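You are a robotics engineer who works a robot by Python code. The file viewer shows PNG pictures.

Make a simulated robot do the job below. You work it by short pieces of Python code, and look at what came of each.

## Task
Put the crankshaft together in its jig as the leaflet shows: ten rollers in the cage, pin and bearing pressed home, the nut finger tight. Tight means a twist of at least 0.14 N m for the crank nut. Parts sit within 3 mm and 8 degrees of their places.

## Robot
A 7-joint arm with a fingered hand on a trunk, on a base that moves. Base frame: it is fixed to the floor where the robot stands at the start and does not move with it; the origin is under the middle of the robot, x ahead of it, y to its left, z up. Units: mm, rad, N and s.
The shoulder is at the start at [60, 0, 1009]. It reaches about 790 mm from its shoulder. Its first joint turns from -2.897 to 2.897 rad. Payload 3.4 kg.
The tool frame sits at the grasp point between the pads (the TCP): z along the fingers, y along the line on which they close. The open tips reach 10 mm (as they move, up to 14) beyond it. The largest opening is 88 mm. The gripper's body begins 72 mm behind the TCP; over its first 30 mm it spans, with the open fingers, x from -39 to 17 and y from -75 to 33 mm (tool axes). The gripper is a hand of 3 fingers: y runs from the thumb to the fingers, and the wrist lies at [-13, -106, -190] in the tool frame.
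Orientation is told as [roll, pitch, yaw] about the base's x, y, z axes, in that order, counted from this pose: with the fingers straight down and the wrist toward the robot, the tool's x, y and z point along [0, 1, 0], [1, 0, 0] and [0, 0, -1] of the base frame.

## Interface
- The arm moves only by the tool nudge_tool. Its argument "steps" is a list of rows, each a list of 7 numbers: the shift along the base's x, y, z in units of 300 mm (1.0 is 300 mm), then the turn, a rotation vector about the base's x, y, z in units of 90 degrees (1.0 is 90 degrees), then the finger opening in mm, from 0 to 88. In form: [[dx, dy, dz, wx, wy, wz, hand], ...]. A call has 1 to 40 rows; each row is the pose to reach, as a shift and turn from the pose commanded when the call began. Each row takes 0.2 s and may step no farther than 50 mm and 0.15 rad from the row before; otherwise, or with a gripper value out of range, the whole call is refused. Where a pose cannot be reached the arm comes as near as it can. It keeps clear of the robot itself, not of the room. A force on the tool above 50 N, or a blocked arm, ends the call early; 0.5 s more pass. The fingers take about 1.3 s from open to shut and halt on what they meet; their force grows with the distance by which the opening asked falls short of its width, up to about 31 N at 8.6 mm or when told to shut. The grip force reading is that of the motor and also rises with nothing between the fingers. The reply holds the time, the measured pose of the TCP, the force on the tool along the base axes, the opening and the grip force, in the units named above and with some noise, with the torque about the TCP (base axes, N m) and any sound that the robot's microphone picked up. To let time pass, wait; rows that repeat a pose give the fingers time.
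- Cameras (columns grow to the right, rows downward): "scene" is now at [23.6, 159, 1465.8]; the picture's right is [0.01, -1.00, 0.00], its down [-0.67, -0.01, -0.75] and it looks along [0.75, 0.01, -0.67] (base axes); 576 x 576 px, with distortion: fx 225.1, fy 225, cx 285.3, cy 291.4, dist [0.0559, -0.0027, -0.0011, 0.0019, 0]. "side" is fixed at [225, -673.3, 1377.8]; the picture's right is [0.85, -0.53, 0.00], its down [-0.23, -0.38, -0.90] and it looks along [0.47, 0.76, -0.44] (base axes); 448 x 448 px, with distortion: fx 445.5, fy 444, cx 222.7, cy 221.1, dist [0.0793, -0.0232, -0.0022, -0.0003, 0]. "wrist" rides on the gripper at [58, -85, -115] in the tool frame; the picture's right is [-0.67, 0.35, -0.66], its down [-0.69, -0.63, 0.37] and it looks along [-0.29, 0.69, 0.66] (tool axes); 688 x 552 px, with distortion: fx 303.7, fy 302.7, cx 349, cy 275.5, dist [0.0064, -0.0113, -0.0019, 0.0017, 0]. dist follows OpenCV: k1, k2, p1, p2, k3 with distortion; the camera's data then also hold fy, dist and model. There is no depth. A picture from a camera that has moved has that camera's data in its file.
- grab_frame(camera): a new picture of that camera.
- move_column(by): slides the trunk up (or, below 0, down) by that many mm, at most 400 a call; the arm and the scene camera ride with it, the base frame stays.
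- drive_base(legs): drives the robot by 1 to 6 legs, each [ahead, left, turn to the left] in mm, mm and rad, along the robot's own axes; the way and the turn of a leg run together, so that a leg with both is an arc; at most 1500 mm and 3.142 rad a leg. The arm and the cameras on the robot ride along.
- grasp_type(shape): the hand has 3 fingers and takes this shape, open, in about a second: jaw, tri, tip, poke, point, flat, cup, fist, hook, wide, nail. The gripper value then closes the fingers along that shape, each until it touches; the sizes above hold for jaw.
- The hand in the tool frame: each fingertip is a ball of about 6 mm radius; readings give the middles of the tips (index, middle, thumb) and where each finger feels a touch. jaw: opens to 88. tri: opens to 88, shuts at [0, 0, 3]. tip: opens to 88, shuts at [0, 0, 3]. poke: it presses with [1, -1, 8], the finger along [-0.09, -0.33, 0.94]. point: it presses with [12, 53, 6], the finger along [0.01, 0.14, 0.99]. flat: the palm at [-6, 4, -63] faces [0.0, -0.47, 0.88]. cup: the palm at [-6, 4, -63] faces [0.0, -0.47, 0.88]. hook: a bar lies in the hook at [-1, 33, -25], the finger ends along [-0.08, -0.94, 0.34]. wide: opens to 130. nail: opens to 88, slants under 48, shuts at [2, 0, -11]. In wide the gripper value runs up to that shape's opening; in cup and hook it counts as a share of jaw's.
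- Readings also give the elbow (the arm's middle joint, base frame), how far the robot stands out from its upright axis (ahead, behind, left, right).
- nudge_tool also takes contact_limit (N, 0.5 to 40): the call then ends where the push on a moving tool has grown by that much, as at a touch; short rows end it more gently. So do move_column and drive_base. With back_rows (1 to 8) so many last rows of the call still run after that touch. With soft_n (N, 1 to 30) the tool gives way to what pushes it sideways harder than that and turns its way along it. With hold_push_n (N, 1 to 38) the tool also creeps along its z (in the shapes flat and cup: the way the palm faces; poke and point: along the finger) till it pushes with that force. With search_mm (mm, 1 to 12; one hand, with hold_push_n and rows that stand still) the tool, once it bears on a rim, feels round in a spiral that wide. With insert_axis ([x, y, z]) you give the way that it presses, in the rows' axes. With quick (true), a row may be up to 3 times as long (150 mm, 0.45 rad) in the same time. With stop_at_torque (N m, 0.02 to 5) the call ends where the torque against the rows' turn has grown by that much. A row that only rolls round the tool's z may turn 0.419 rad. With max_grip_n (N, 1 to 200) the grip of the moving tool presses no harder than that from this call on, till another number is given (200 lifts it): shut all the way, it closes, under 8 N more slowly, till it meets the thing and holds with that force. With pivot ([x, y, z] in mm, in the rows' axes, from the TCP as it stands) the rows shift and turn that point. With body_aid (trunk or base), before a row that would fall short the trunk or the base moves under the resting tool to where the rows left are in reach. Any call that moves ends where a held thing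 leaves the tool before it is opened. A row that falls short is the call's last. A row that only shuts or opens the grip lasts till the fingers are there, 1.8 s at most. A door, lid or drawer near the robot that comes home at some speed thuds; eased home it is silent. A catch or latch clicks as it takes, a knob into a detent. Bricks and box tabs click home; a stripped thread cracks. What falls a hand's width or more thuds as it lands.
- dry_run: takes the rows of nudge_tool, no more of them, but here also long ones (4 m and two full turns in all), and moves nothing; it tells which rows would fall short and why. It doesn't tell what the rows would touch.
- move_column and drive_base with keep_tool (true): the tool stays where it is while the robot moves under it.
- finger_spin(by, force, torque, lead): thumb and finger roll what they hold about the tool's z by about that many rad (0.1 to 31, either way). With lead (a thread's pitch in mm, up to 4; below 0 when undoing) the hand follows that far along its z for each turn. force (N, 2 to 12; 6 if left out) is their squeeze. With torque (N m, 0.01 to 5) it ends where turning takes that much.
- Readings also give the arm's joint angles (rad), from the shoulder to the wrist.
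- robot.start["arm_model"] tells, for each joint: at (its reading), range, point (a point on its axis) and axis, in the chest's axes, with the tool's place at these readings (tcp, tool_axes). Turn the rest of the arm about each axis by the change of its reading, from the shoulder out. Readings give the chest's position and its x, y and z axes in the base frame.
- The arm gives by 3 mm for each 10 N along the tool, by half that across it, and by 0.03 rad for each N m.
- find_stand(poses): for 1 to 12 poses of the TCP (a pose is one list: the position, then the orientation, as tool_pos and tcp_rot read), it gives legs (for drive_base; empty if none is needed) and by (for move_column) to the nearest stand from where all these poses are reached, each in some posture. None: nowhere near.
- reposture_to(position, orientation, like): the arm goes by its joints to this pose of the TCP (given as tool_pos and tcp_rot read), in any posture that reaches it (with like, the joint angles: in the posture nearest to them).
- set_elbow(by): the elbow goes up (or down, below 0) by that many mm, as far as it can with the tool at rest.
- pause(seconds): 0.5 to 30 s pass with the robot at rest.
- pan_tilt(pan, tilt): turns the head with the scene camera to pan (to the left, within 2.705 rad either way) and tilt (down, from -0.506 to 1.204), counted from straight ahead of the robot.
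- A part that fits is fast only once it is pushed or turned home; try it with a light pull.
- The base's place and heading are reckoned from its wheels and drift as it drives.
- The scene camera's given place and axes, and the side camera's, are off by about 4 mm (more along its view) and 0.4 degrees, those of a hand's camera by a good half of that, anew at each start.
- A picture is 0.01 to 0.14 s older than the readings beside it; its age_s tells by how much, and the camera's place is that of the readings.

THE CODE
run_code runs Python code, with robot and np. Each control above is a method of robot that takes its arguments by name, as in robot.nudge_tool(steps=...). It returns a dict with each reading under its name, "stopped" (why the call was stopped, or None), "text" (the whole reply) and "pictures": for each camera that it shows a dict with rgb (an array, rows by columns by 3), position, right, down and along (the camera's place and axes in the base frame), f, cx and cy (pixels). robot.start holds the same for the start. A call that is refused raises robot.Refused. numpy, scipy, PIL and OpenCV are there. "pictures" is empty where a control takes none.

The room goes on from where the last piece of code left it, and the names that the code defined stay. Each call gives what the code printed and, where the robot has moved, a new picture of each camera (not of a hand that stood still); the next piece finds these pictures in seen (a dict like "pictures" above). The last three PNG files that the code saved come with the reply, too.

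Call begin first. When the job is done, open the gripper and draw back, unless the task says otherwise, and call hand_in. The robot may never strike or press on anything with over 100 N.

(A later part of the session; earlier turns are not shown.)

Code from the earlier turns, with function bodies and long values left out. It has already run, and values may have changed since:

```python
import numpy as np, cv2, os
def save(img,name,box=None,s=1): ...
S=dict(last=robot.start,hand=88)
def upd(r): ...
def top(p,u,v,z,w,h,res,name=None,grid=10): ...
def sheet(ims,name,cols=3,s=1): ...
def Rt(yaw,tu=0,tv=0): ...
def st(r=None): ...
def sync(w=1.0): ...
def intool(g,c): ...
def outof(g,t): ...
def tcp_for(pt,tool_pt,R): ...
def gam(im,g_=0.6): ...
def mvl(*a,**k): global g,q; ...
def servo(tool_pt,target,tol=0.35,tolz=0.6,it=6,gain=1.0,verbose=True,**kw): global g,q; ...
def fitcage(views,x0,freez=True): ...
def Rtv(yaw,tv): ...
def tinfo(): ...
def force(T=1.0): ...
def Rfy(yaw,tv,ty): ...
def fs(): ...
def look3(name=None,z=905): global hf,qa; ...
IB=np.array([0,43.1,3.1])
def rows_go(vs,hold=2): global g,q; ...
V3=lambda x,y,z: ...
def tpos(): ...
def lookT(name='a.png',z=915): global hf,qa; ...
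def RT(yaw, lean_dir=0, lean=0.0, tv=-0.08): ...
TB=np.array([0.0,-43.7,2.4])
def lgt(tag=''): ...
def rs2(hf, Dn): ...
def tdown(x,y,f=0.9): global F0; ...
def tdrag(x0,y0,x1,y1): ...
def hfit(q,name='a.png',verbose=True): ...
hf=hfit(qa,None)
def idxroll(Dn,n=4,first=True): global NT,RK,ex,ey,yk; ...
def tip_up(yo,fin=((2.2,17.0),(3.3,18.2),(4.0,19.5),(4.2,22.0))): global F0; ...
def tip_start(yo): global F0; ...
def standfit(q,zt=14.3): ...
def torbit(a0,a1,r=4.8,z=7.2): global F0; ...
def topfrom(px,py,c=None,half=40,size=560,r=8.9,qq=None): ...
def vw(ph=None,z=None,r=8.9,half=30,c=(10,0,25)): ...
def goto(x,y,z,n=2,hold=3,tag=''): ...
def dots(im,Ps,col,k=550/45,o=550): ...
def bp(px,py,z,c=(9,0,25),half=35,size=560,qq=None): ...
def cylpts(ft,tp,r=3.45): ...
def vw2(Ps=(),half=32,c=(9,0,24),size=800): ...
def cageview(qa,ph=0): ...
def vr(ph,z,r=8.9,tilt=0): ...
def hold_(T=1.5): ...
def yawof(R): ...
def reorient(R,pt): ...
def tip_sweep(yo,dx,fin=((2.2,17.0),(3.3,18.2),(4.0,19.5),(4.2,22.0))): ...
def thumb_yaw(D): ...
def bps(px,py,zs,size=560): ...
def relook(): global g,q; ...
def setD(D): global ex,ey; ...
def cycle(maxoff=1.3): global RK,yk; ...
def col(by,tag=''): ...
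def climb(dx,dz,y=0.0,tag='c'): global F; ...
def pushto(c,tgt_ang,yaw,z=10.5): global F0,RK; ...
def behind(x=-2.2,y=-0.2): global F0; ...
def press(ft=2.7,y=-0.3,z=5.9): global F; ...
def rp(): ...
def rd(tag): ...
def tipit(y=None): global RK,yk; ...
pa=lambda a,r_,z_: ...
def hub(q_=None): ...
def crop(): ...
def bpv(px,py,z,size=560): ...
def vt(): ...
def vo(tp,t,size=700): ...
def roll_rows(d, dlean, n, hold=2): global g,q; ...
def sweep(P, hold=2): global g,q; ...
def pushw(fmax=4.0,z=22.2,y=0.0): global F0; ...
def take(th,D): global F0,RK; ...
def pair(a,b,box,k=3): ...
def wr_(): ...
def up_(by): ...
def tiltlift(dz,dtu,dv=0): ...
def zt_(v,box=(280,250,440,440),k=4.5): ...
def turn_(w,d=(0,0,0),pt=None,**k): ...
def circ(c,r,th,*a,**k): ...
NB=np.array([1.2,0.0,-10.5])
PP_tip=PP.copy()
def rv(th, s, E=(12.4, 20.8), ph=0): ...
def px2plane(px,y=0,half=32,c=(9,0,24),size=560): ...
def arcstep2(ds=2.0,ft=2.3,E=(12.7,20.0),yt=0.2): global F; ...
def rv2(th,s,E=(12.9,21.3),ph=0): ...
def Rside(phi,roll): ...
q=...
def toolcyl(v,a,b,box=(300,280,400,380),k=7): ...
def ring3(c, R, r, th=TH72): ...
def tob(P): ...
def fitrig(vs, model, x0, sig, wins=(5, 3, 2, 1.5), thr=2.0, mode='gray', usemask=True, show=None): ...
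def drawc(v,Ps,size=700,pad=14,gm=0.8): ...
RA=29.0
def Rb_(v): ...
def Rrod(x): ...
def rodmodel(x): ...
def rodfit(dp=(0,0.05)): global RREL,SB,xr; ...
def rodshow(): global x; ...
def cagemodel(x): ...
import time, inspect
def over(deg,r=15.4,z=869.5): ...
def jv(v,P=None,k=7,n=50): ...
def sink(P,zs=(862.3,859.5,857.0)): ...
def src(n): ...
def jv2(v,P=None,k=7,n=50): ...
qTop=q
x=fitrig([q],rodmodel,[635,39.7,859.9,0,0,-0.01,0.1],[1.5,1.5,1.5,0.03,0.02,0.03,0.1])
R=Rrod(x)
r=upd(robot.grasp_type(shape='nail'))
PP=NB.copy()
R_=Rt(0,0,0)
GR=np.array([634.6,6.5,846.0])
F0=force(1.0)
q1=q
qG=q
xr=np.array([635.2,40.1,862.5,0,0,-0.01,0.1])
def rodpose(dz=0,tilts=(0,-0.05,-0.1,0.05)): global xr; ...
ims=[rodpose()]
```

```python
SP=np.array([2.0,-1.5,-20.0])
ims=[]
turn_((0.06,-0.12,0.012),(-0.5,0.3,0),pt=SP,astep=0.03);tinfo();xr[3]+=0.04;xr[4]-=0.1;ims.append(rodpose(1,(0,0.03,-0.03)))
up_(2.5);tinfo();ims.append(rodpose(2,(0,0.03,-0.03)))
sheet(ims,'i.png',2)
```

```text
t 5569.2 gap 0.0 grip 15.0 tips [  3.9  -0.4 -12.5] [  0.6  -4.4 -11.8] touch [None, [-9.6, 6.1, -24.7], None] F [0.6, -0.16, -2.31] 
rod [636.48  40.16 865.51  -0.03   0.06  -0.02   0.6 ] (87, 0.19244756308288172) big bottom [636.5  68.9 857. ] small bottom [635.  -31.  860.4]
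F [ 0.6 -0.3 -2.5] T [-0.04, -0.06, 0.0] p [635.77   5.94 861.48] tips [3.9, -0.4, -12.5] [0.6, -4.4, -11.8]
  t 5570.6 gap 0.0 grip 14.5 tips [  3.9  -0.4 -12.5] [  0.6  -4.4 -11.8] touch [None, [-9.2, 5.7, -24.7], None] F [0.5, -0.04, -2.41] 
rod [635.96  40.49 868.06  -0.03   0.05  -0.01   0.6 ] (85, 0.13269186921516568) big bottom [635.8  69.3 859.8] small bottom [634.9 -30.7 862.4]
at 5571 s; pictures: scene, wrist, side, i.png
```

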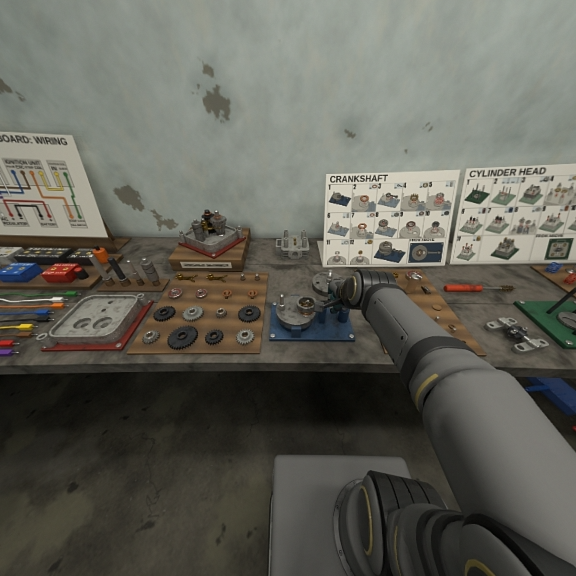

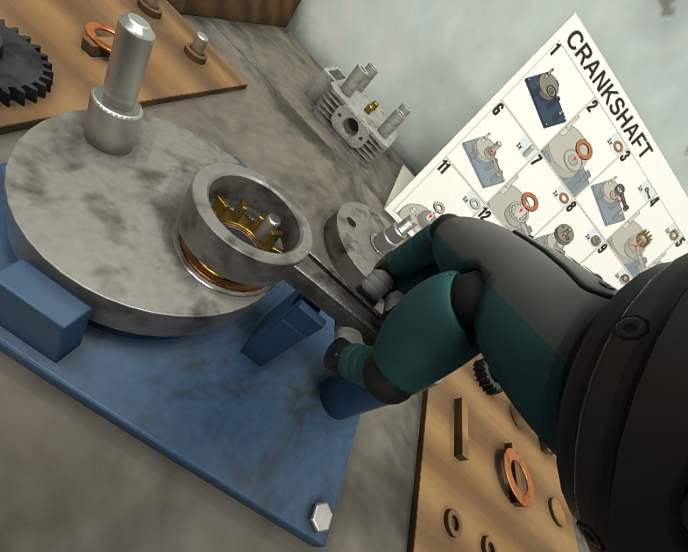

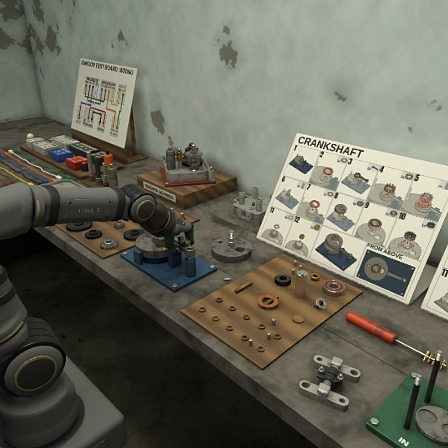

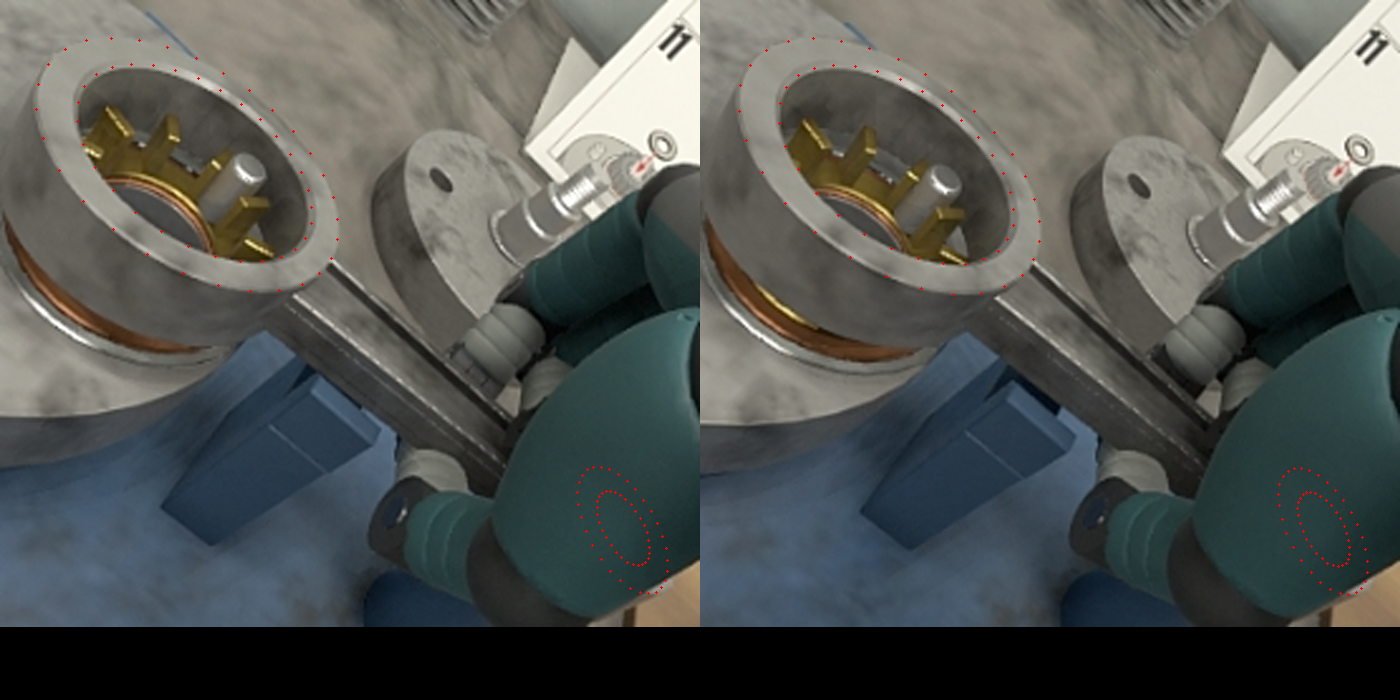

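```python
for by in (4,4,10):
    up_(by);xr[2]+=by;im=rodpose(0,(0,))
    if np.linalg.norm(fs()-F0)>5: break
tinfo();RREL=Rb_(q).T@Rrod(xr);RG=intool(q,xr[:3]);RHOLD=(S['cR'].copy(),RG.copy(),RREL.copy());print(RG)
up_(25);qL=q
sheet([gam(top(qTop,640,-40,810,260,260,3.4,grid=20),0.8),gam(top(q,640,-40,810,260,260,3.4,grid=20),0.8)],'i.png',2)
```

```text
F [-0.1 -0.3 -2.2] T [-0.03, 0.0, -0.01] p [636.35   5.5  865.76] tips [3.5, 0.4, -10.4] [0.6, -4.4, -11.8]
rod [635.22  39.87 873.63  -0.04   0.04  -0.     0.56] (44, 0.2756811512802497) big bottom [635.   68.6 865. ] small bottom [634.7 -31.4 868.9]
F [ 0.1 -0.4 -2.2] T [-0.06, -0.03, 0.0] p [635.96   6.04 870.47] tips [3.5, 0.4, -10.4] [0.6, -4.4, -11.8]
rod [635.91  39.72 876.22   0.     0.05  -0.01   0.78] (47, 0.2959743639300068) big bottom [635.8  68.7 868.7] small bottom [634.8 -31.3 868.6]
F [ 0.2 -0.  -2.2] T [-0.05, -0.02, 0.02] p [635.72   5.73 879.86] tips [3.5, 0.4, -10.4] [0.6, -4.4, -11.8]
rod [635.91  39.64 884.38   0.04   0.08  -0.01   0.55] (46, 0.31056582275242106) big bottom [635.7  68.9 877.9] small bottom [634.4 -31.  874.4]
  t 5575.4 gap 0.0 grip 14.6 tips [  3.5   0.4 -10.4] [  0.6  -4.4 -11.8] touch [None, [-8.1, 5.8, -24.1], None] F [0.13, 0.19, -2.11] 
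[ 35.31   0.9  -12.81]
F [ 0.  -0.  -2.2] T [-0.02, -0.01, 0.0] p [636.01   5.45 905.16] tips [3.5, 0.4, -10.4] [0.6, -4.4, -11.8]
at 5577 s; pictures: scene, wrist, side, i.png
```

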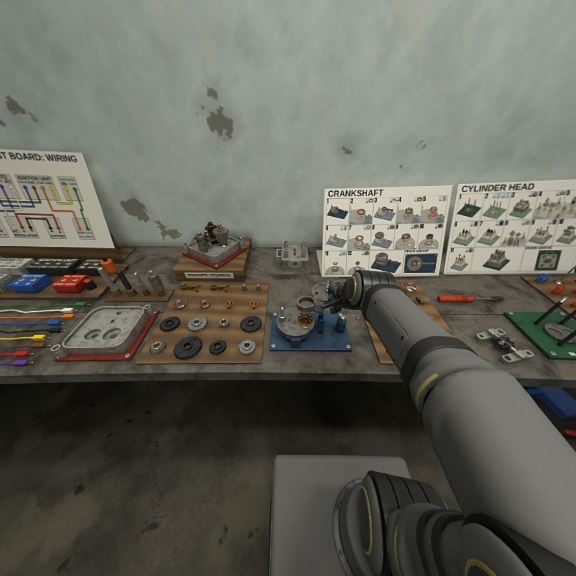

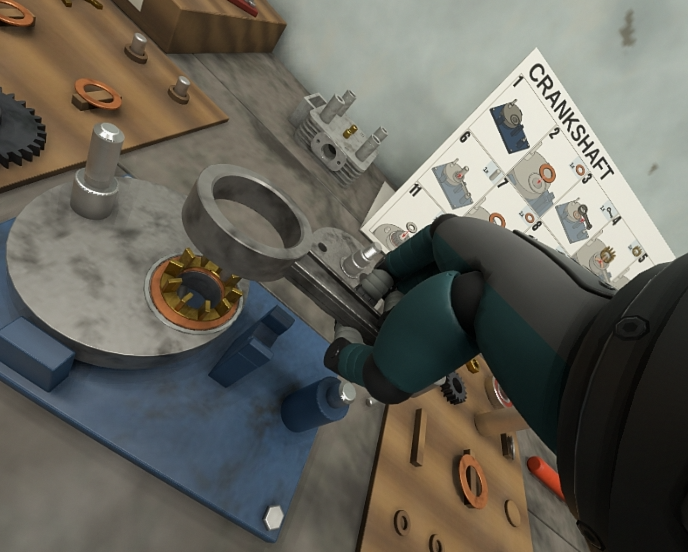

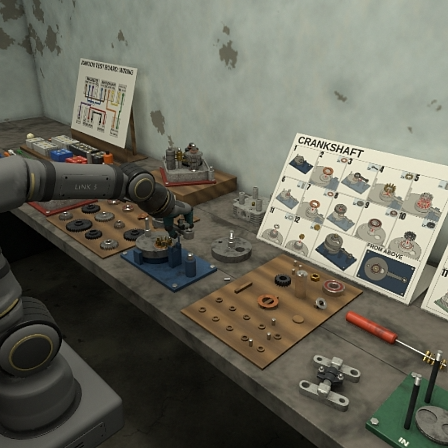

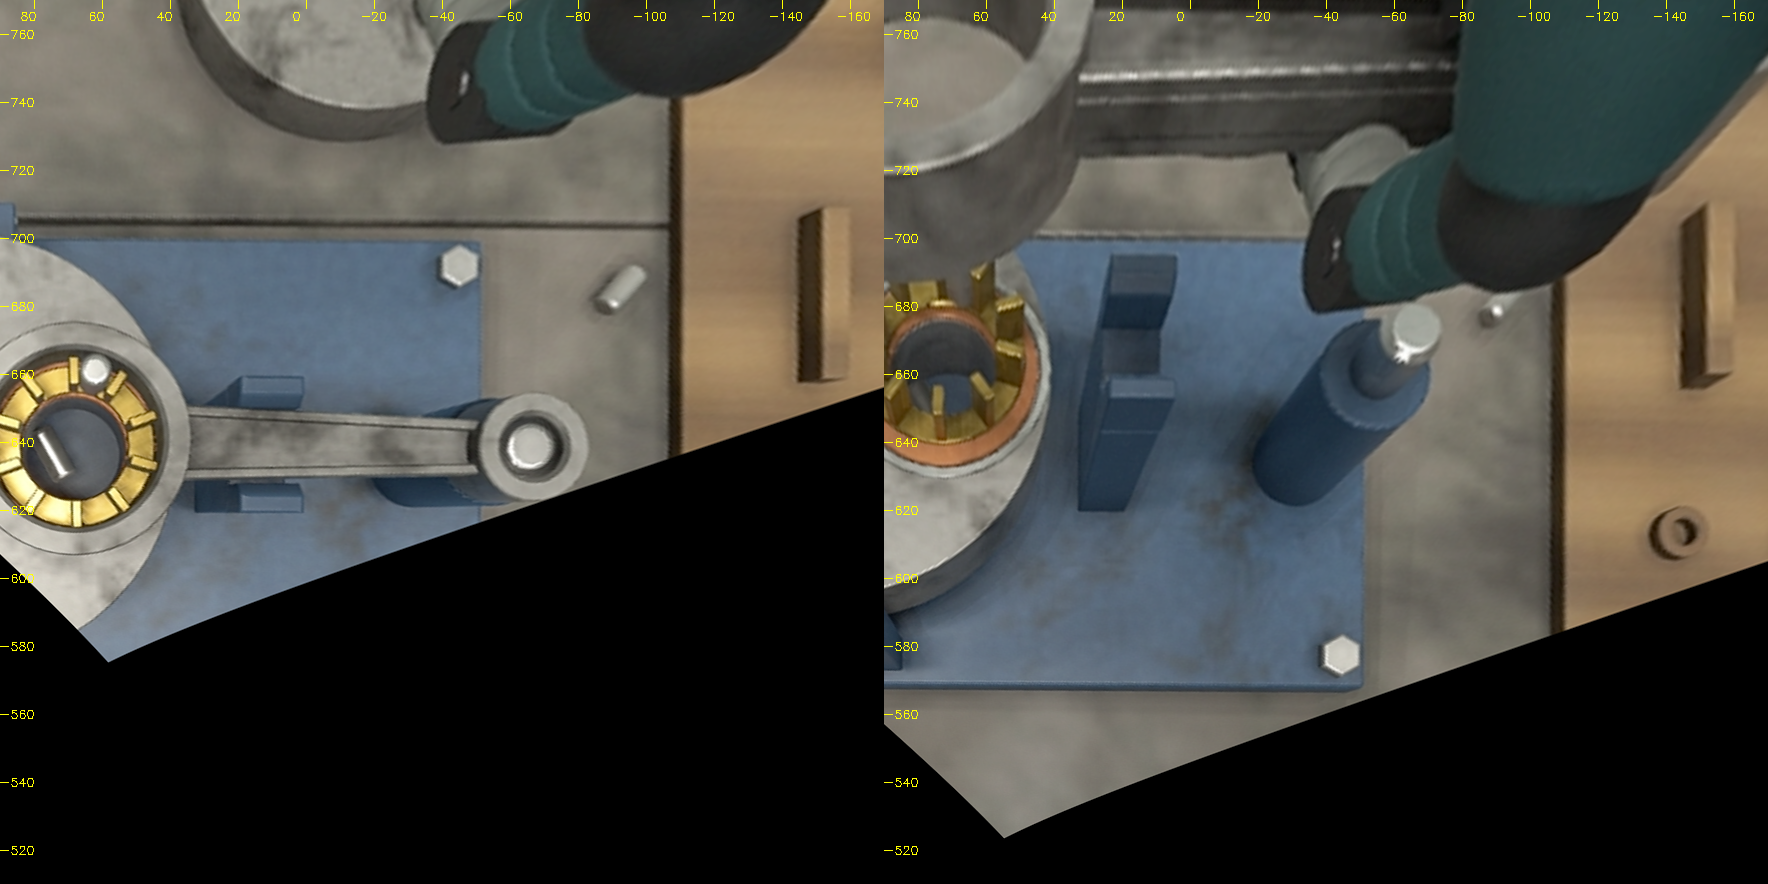

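```python
PP=NB.copy();R_=Rt(0.012,0.09,-0.05)
mvl(tcp_for((594.5,-81,900),PP,R_),R_,step=12,astep=0.04);tinfo()
mvl(d=np.array([594.3,-81,828])-outof(q,PP),step=8,contact_limit=4);tinfo();F0=force(1.0);q1=q
xr=np.r_[outof(q,RG),0.0,0.12,0.0,0.6];im=rodpose(0,(0,-0.04,0.04));print(outof(q,PP),q['sig'],S['last']['joint angles'])
save(im,'i.png')
```

```text
t 5579.3 gap 0.0 grip 15.6 tips [  3.5   0.4 -10.4] [  0.6  -4.4 -11.8] touch [None, [-8.7, 5.3, -25.4], None] F [0.17, -0.09, -1.96] 
  t 5583.0 gap 0.0 grip 15.4 tips [  3.5   0.4 -10.4] [  0.6  -4.4 -11.8] touch [None, [-9.5, 4.6, -24.3], None] F [-0.33, -0.2, -2.24] 
rod [594.87 -47.79 834.99   0.01   0.15   0.     0.87] (50, 0.18887663661112047) big bottom [593.7 -18.8 827.7] small bottom [ 593.9 -118.8  827.2]
[594.55 -81.18 828.12] 0.29807044198150523 [0.01, -0.337, -0.267, 2.409, 0.408, 0.435, -0.585]
at 5584 s; pictures: scene, wrist, side, i.png
```

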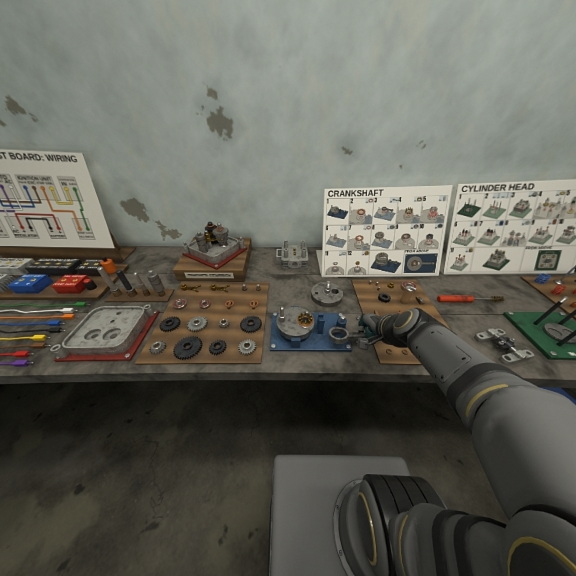

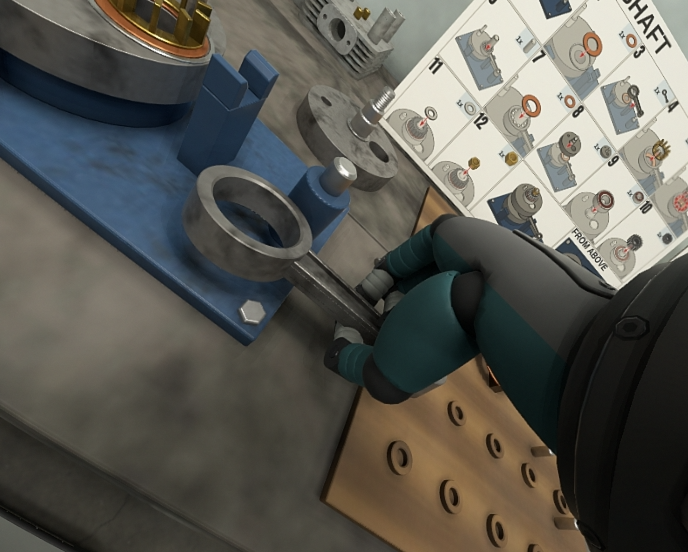

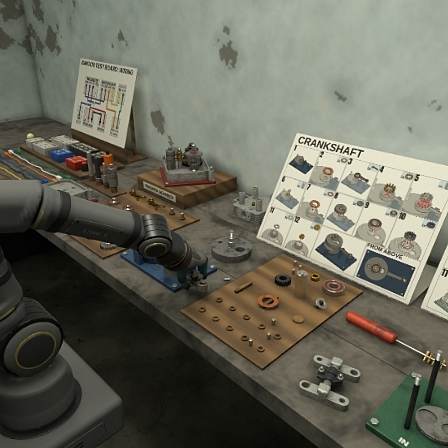

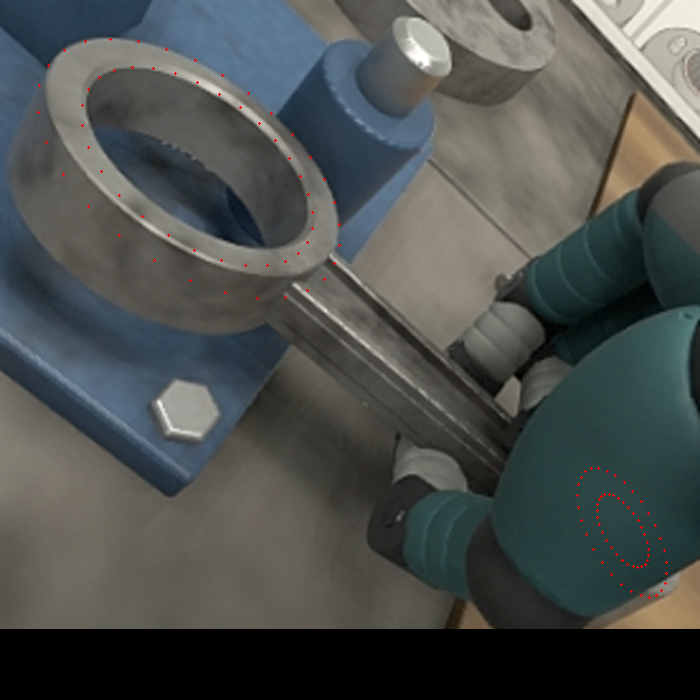

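```python
r=upd(robot.move_column(by=-90.0,keep_tool=True));sync();relook();print(r['joint angles'])
mvl(d=np.array([594.0,-78,826])-outof(q,PP),step=3);F0=force(1.0)
mvl(d=(0,0,806.8-outof(q,PP)[2]),step=2,contact_limit=3.5,w=0);wr_();tinfo();q1=q
mvl(hand=8,max_grip_n=20,hold=3);tinfo();mvl(hand=16,hold=3);mvl(hand=24,hold=3);tinfo();wr_();q2=q;RODP=(outof(q,PP),S['cR'].copy())
mvl(d=(0,0,30),step=6,contact_limit=4);mvl(d=(0,0,50),step=20)
R_=Rt(0,0,0);mvl((660,-100,905),R_);qR=q;mvl((705,15,915),R_);qA=q;mvl((670,0,905));qB=q
CGn=fitcage([qA,qB],[635,69,0.02,863.7],freez=False);print(CGn,np.degrees(CGn[2]))
sheet([gam(top(qR,600,-60,822,140,140,6,grid=10),0.8),gam(top(qA,635,69,863.7,56,56,15,grid=5),0.8)],'i.png',2)
```

```text
[0.113, -0.424, -0.154, 2.192, 0.274, 0.726, -0.396]
F [ 0.9 -0.7  2.8] T [0.0, -0.02, -0.02] p [593.58 -78.03 806.66] tips [3.5, 0.4, -10.4] [0.6, -4.4, -11.8]
  t 5591.9 gap 0.0 grip 15.2 tips [  3.5   0.4 -10.4] [  0.6  -4.4 -11.8] touch [None, [-7.8, 3.9, -25.3], None] F [0.87, -0.62, 1.01] 
  t 5593.9 gap 8.6 grip 4.8 tips [  3.4   7.5 -11.1] [  2.4 -12.1 -11.6] touch [[3.1, 5.7, -13.0], [-7.8, 4.3, -23.3], [2.3, -8.8, -13.8]] F [-1.05, -0.53, 5.69] 
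  t 5597.4 gap 23.7 grip 0.1 tips [ 2.  18.  -8.8] [  2.2 -18.2 -10.8] touch [None, [-8.6, 3.2, -20.5], None] F [-1.69, -0.54, 6.16] 
F [-2.3 -0.8 10.2] T [-0.07, -0.05, -0.04] p [592.89 -78.37 811.87] tips [2.0, 18.0, -8.8] [3.0, -19.0, -11.2]
[635.78  68.82  -0.01 863.7 ] -0.3730561811761091
at 5605 s; pictures: scene, wrist, side, i.png
```

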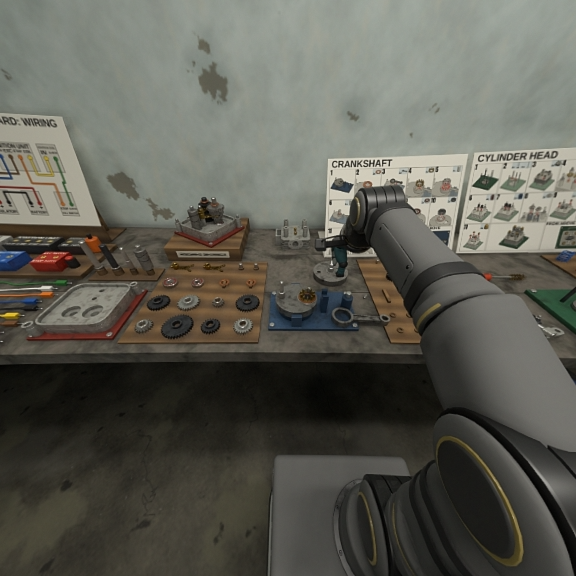

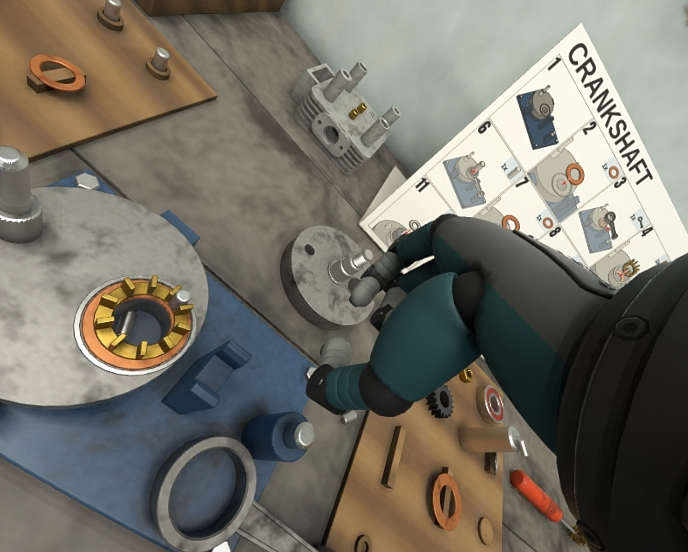

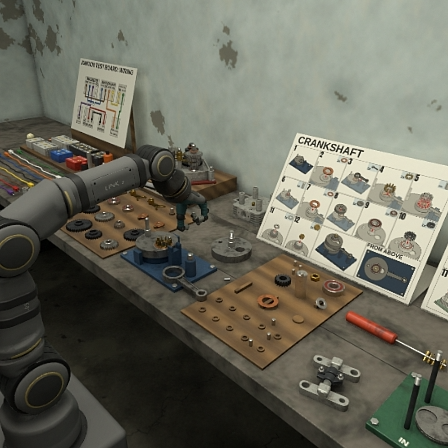

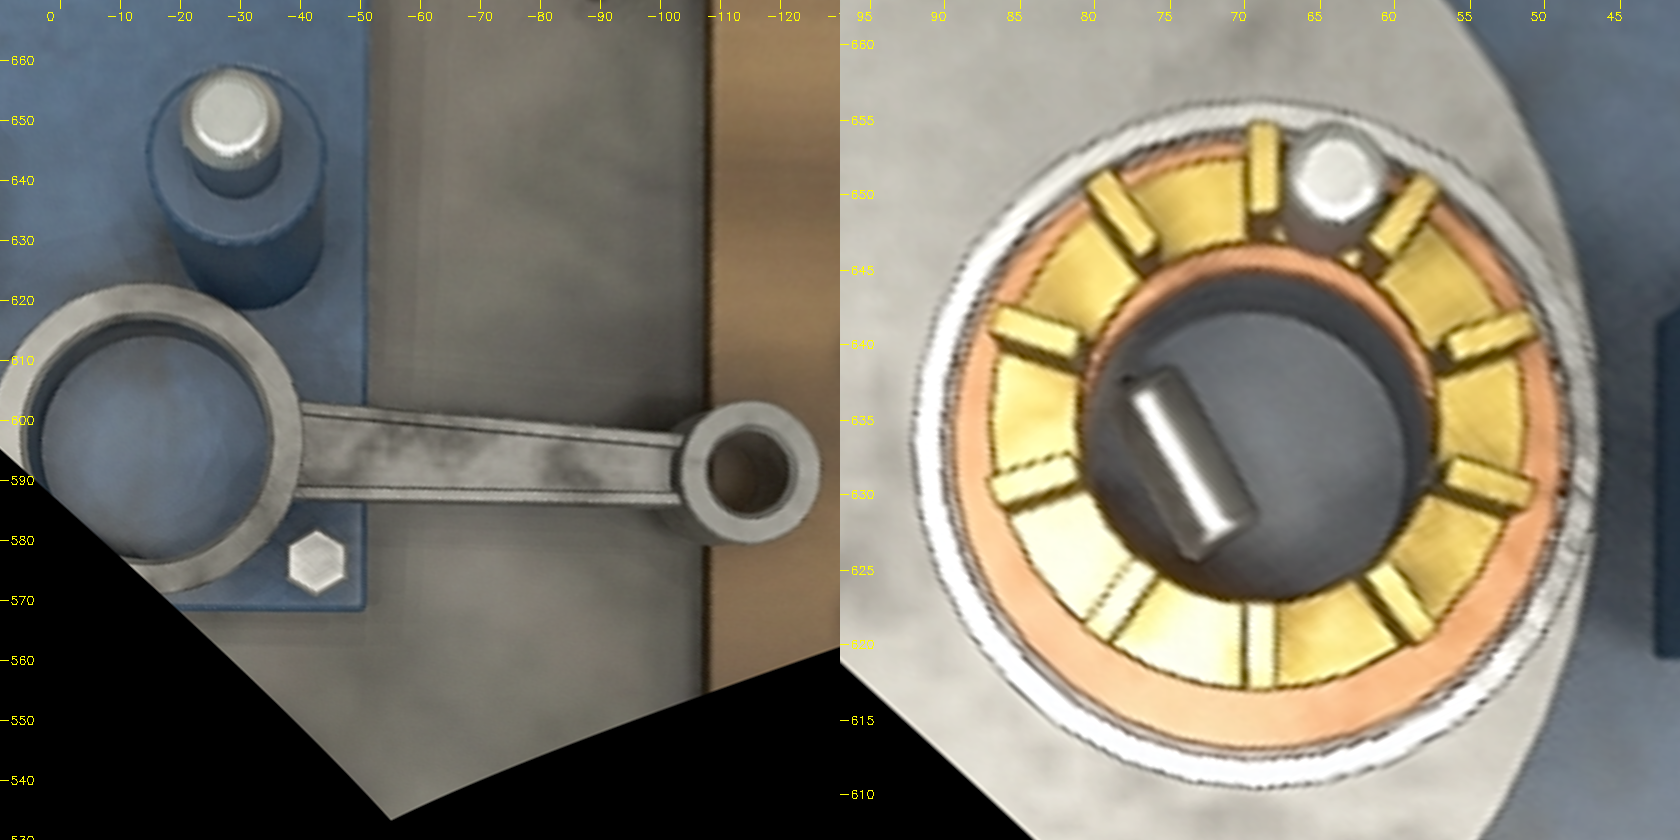

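```python
r=upd(robot.move_column(by=90.0,keep_tool=True));sync();relook()
yc=CGn[2]+np.radians(18);R_=Rtv(yc,-0.02);PP=NB;GR=np.array([CGn[0],CGn[1],860.6])
mvl(tcp_for(GR+[0,0,40],NB,R_),R_,hand=44,max_grip_n=20);mvl(d=GR+[0,0,17]-outof(q,NB),step=10)
servo(NB,GR+[0,0,16],tol=0.6,tolz=1.5,it=3,verbose=False);F0=force(1.0);print(S['last']['joint angles'])
mvl(d=GR-outof(q,NB),step=4,contact_limit=2.5);servo(NB,GR,tol=0.5,tolz=0.5,it=4,contact_limit=2.5);q1=q;wr_()
mvl(hand=22,max_grip_n=3,hold=6);tinfo();wr_();qG=q;up_(4);tinfo()
sheet([zt_(v,(260,240,420,440),3.5) for v in (q1,qG,q)],'i.png',cols=3)
```

```text
[-0.094, -0.188, 0.108, 2.114, 0.143, 0.555, -0.19]
  err [ 0.15  0.42 -1.24] sig 0.06
  err [-0.57 -0.09  0.02] sig 0.07
  err [-0.11  0.39  0.25] sig 0.06
F [ 0.3 -0.4 -0.2] T [-0.01, 0.0, 0.01] p [635.91  68.44 860.31] tips [0.8, 27.4, -9.8] [-0.2, -28.8, -10.9]
  t 5618.1 gap 26.5 grip 3.5 tips [  2.4  16.6 -10.2] [  0.4 -23.7 -12. ] touch [[2.2, 15.2, -8.6], None, [0.3, -20.0, -11.0]] F [0.09, 0.03, 0.13] 
F [ 0.1 -0.1 -0.2] T [0.01, 0.02, -0.02] p [635.96  68.42 860.37] tips [2.4, 16.6, -10.2] [0.4, -23.7, -12.0]
F [ 0.2 -0.4 -0.7] T [0.01, 0.01, -0.01] p [635.89  68.59 864.21] tips [2.4, 16.6, -10.2] [0.7, -21.9, -10.9]
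  t 5620.5 gap 26.5 grip 2.7 tips [  2.4  16.6 -10.2] [  0.7 -21.9 -10.9] touch [[2.4, 14.9, -9.2], None, [0.5, -20.1, -11.1]] F [0.11, -0.37, -0.61]
at 5620 s; pictures: scene, wrist, side, i.png
```

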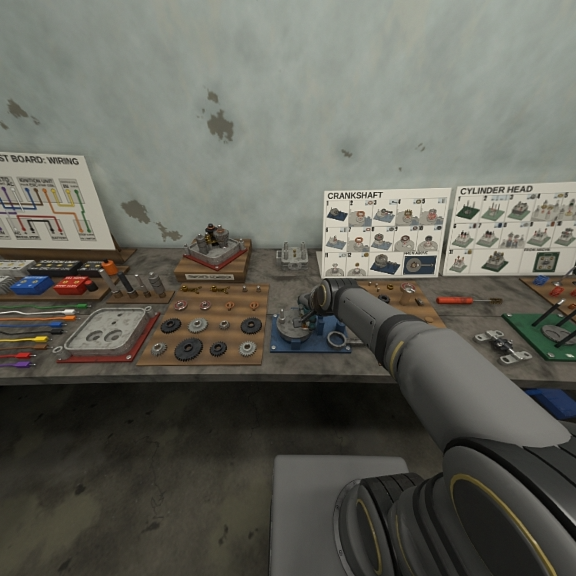

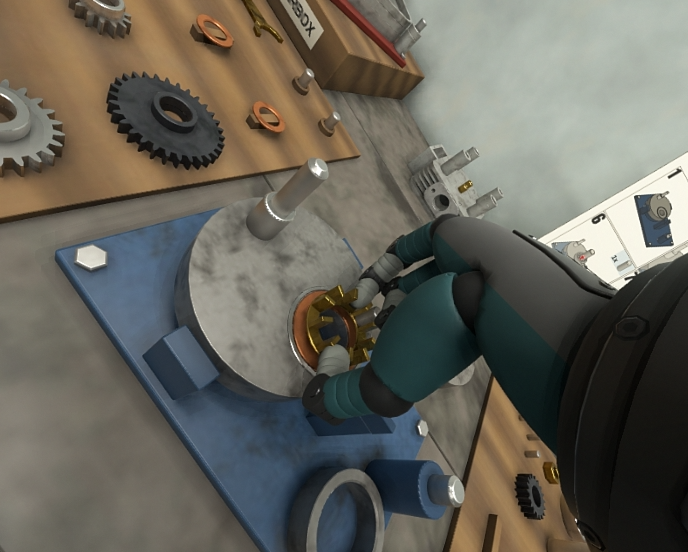

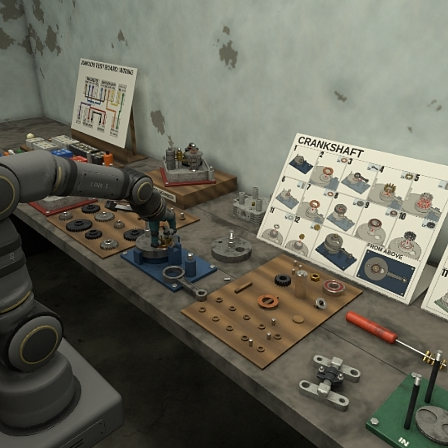

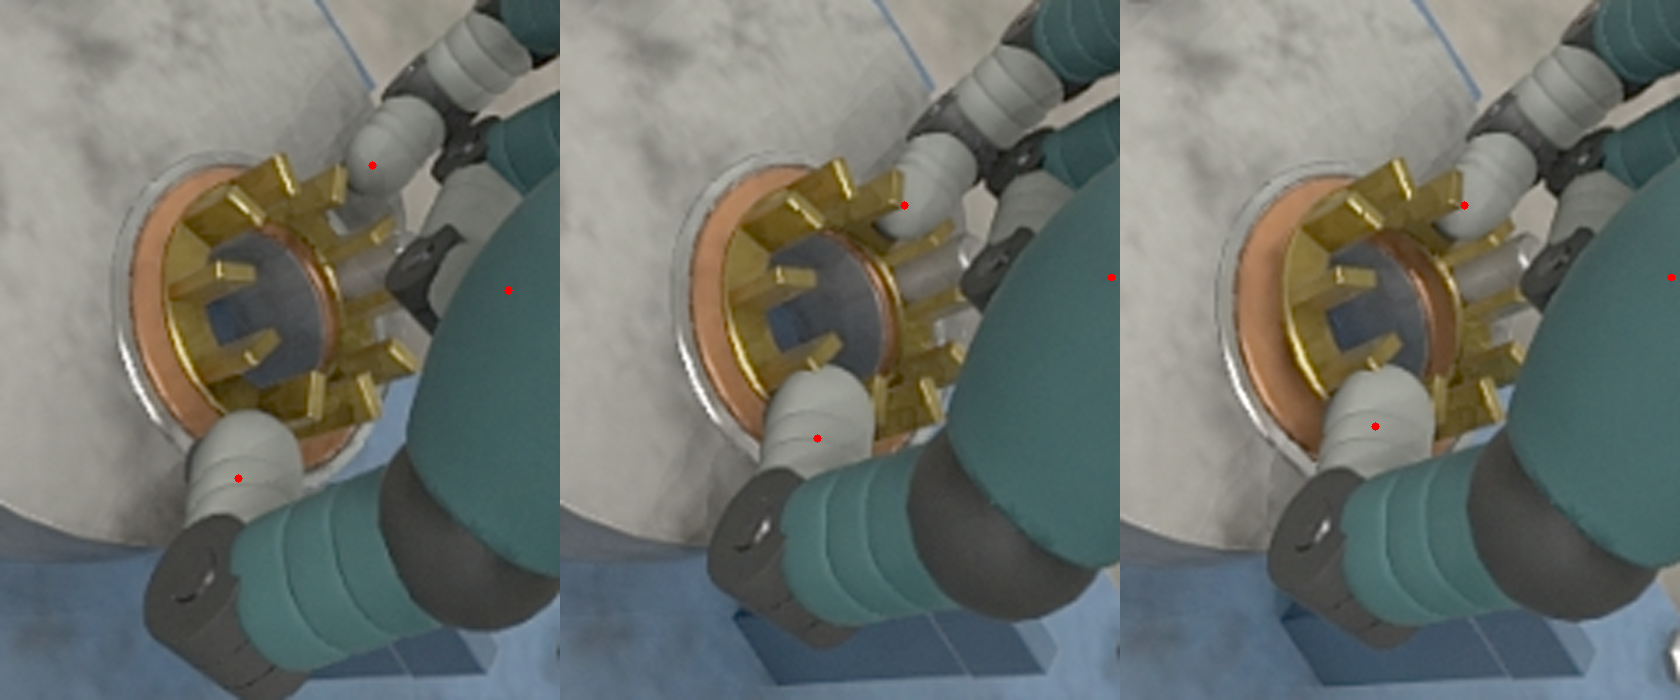

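```python
CB=intool(qG,(CGn[0],CGn[1],852.3));print(CB)
mvl(d=(0,0,18),step=5,w=0);mvl(d=np.array([745,85,880])-outof(q,CB),step=12);tinfo()
mvl(d=np.array([745,85,808])-outof(q,CB),step=9);print(q['nin'],q['sig'],outof(q,CB));F0=force(1.0);q1=q
mvl(d=(0,0,799.8-outof(q,CB)[2]),step=1.2,contact_limit=1.5,w=0);wr_();tinfo();print(outof(q,CB))
mvl(hand=46,hold=5);CAGEPARK=(outof(q,CB),S['cR'].copy());q2=q;mvl(d=(0,0,20),step=5);mvl(d=(0,0,80));
mvl((810,35,915),Rt(0,0,0));qK=q
r=upd(robot.grasp_type(shape='tip'));S['hand']=88;sync();PP=PP_tip
mvl((700,0,940),hand=66,hold=3);mvl(hand=74,hold=3,max_grip_n=20)
RK=RT(22,0,0); reorient(RK,TB); im=lookT(None); print(S['last']['joint angles'])
sheet([gam(top(qK,745,85,812,56,56,10,grid=5),0.7),im],'i.png',2)
```

```text
[ 1.66 -0.21 -2.44]
  t 5624.2 gap 26.5 grip 2.5 tips [  2.4  16.6 -10.2] [  0.7 -21.9 -10.9] touch [[2.3, 15.4, -8.8], None, [1.2, -19.7, -10.6]] F [0.05, 0.32, -0.23] 
137 0.06585079248052067 [743.31  85.02 809.02]
at [744.28  82.99 797.5 ] cmd [744.47  82.85 797.54] t 5629.8 gap 26.4 grip 3.1 tips [[2.0, 16.2, -10.8], [-7.2, -2.8, -45.7], [0.7, -21.9, -10.9]] touch [[2.2, 13.7, -9.0], None, [1.1, -19.8, -10.5]] F [1.2, -0.3, 1.27] T [0.0, 0.04, -0.02] stop stopped in row 10: the force on the tool changed by as much as was asked; the commanded pose now lies on the row's line, as far along as the tool got
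F [0.9 0.5 1.2] T [0.01, 0.01, 0.0] p [744.    84.21 808.04] tips [2.0, 16.2, -10.8] [0.7, -21.9, -10.9]
  t 5630.6 gap 26.4 grip 3.2 tips [  2.   16.2 -10.8] [  0.7 -21.9 -10.9] touch [[2.0, 14.1, -8.5], None, [0.4, -20.1, -11.4]] F [0.8, 0.36, 0.72] 
[743.82  84.6  799.97]
c [-0.   5.1] head 30 along 2.5 off 4.4 len 12.5 wid 2.4 dn -0.2
[-0.161, 0.103, -0.063, 1.667, 0.295, 0.691, -0.438]
at 5646 s; pictures: scene, wrist, side, i.png
```

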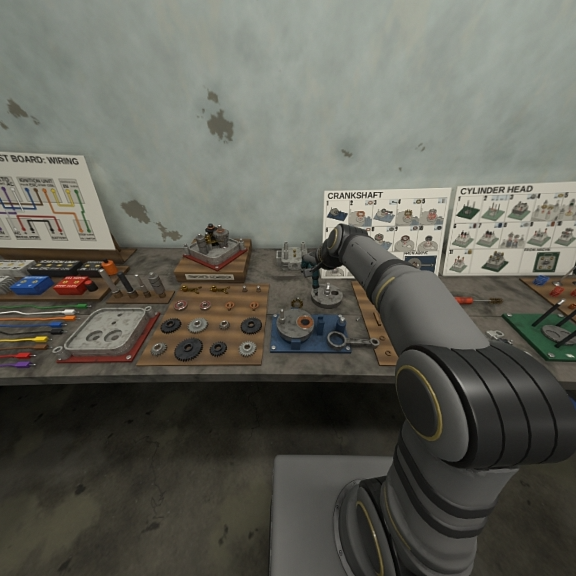

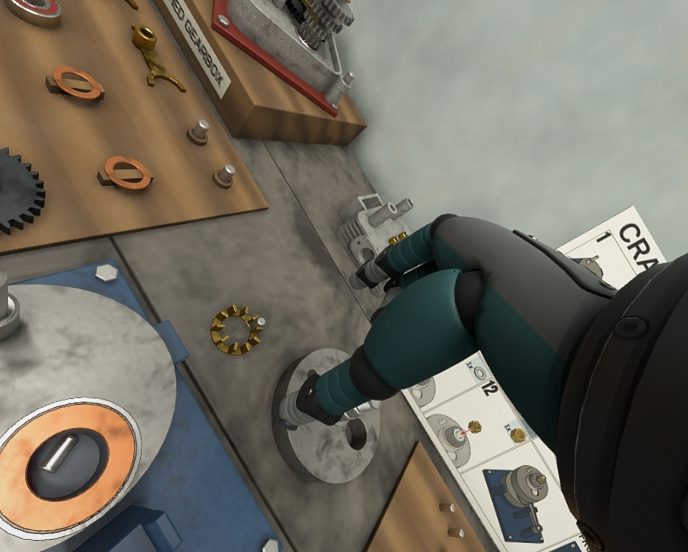

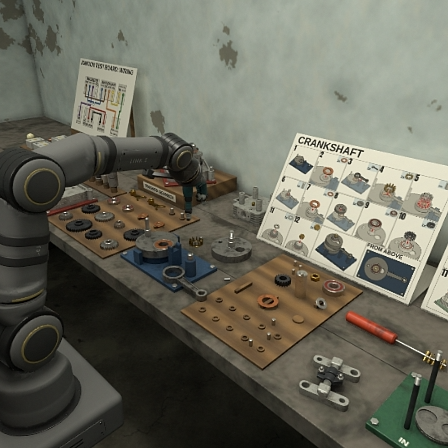

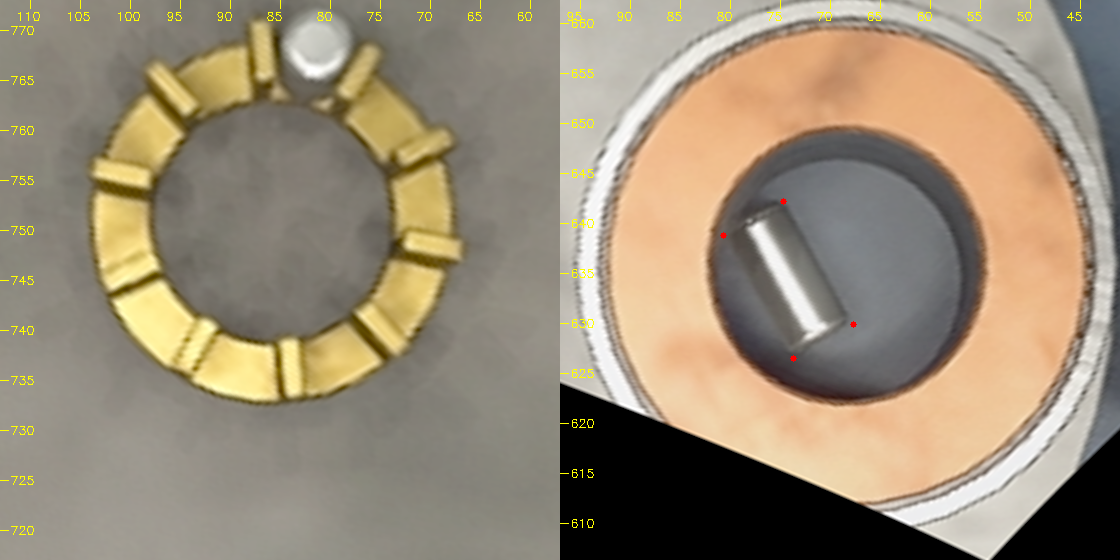

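```python
h,off,al=rs2(hf,30);setD(h);RK=RT(22,h,0.02);yk=np.radians(22)
mvl(d=(0,0,10),max_grip_n=1)
tdown(1.8,off-0.6,f=0.7);b=tpos()
rows_go([V3(0,-off*1.8*k/6,-0.1*k) for k in range(1,7)],hold=3);lgt('rolled');mvl(d=(0,0,4),step=1.5,hold=1)
save(lookT(None),'i.png')
```

```text
over thumb x 1.2 y 2.4 z 44.6 | Fx 0.0 Fy 0.0 Fz 0.0   
 thumb x 2.0 y 3.6 z 12.7 | Fx 0.2 Fy -0.1 Fz 0.4   
 thumb x 1.9 y 4.3 z 12.5 | Fx 0.1 Fy -0.1 Fz 0.1   
 thumb x 1.1 y 4.1 z 11.6 | Fx 1.5 Fy 0.2 Fz 5.0 touch dx -3.6 dy 0.9 dz -5.3  
rolled thumb x 1.1 y -3.7 z 9.2 | Fx 0.6 Fy -0.4 Fz 2.2   
c [-0.3  4.7] head 28 along 2.0 off 4.3 len 12.7 wid 2.3 dn -0.3
at 5668 s; pictures: scene, wrist, side, i.png
```

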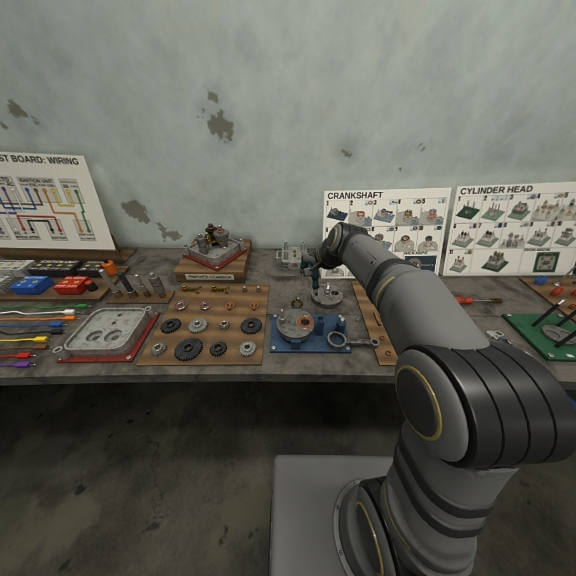

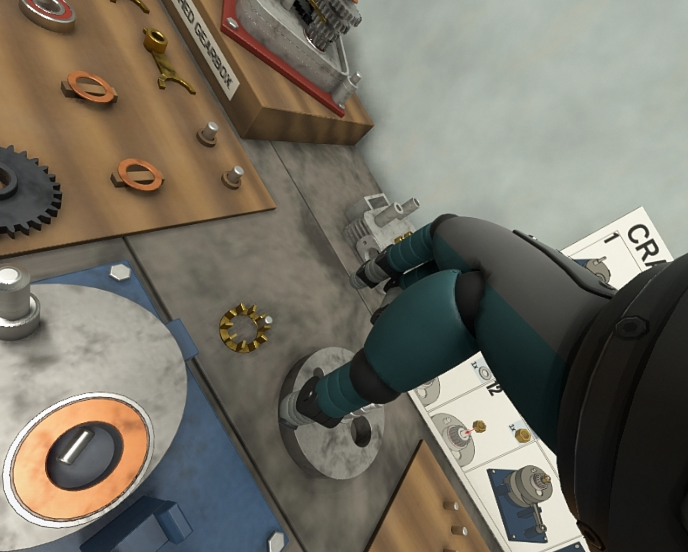

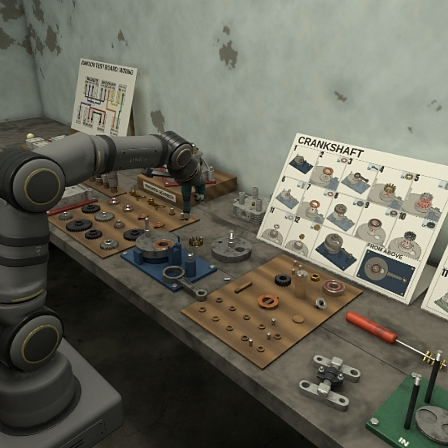

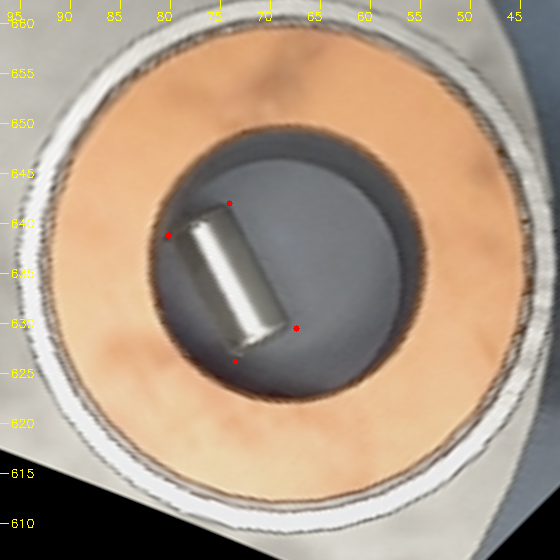

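```python
t0=time.time()
h,off,al=rs2(hf,30)
reorient(Rfy(np.radians(h),0.4,0.12),IB);ims=[look3()];ims+=idxroll(h,n=5)
sheet(ims[-3:],'i.png',3);print(time.time()-t0,S['last']['joint angles'])
```

```text
c [-0.5  4.8] head 27 along 1.7 off 4.5 len 12.5 wid 2.0 dn -0.2
state 27 off 4.5 al 1.7
down nail [-2.   5.6  6.8] F [ 0.  -0.   2.5] [[-2.6, 47.3, 8.8], None, None] 
end  nail [0.  0.9 7. ] F [-0.1 -0.2  2.7] [[0.6, 47.3, 8.3], None, None] 
c [0.9 2.4] head 28 along 2.0 off 1.7 len 12.7 wid 2.1 dn -0.2
state 28 off 1.7 al 2.0
down nail [-0.6  2.6  6.9] F [0.  0.3 2.3] [[-0.6, 48.0, 7.6], None, None] 
end  nail [ 1.5 -0.5  7. ] F [-0.3  0.4  1. ] [[1.0, 48.1, 8.0], None, None] 
c [1.7 1.2] head 28 along 2.1 off 0.3 len 12.7 wid 2.2 dn -0.2
state 28 off 0.3 al 2.1
178.7423858642578 [-0.138, 0.295, -0.051, 1.306, 0.199, 1.349, -0.363]
at 5726 s; pictures: scene, wrist, side, i.png
```

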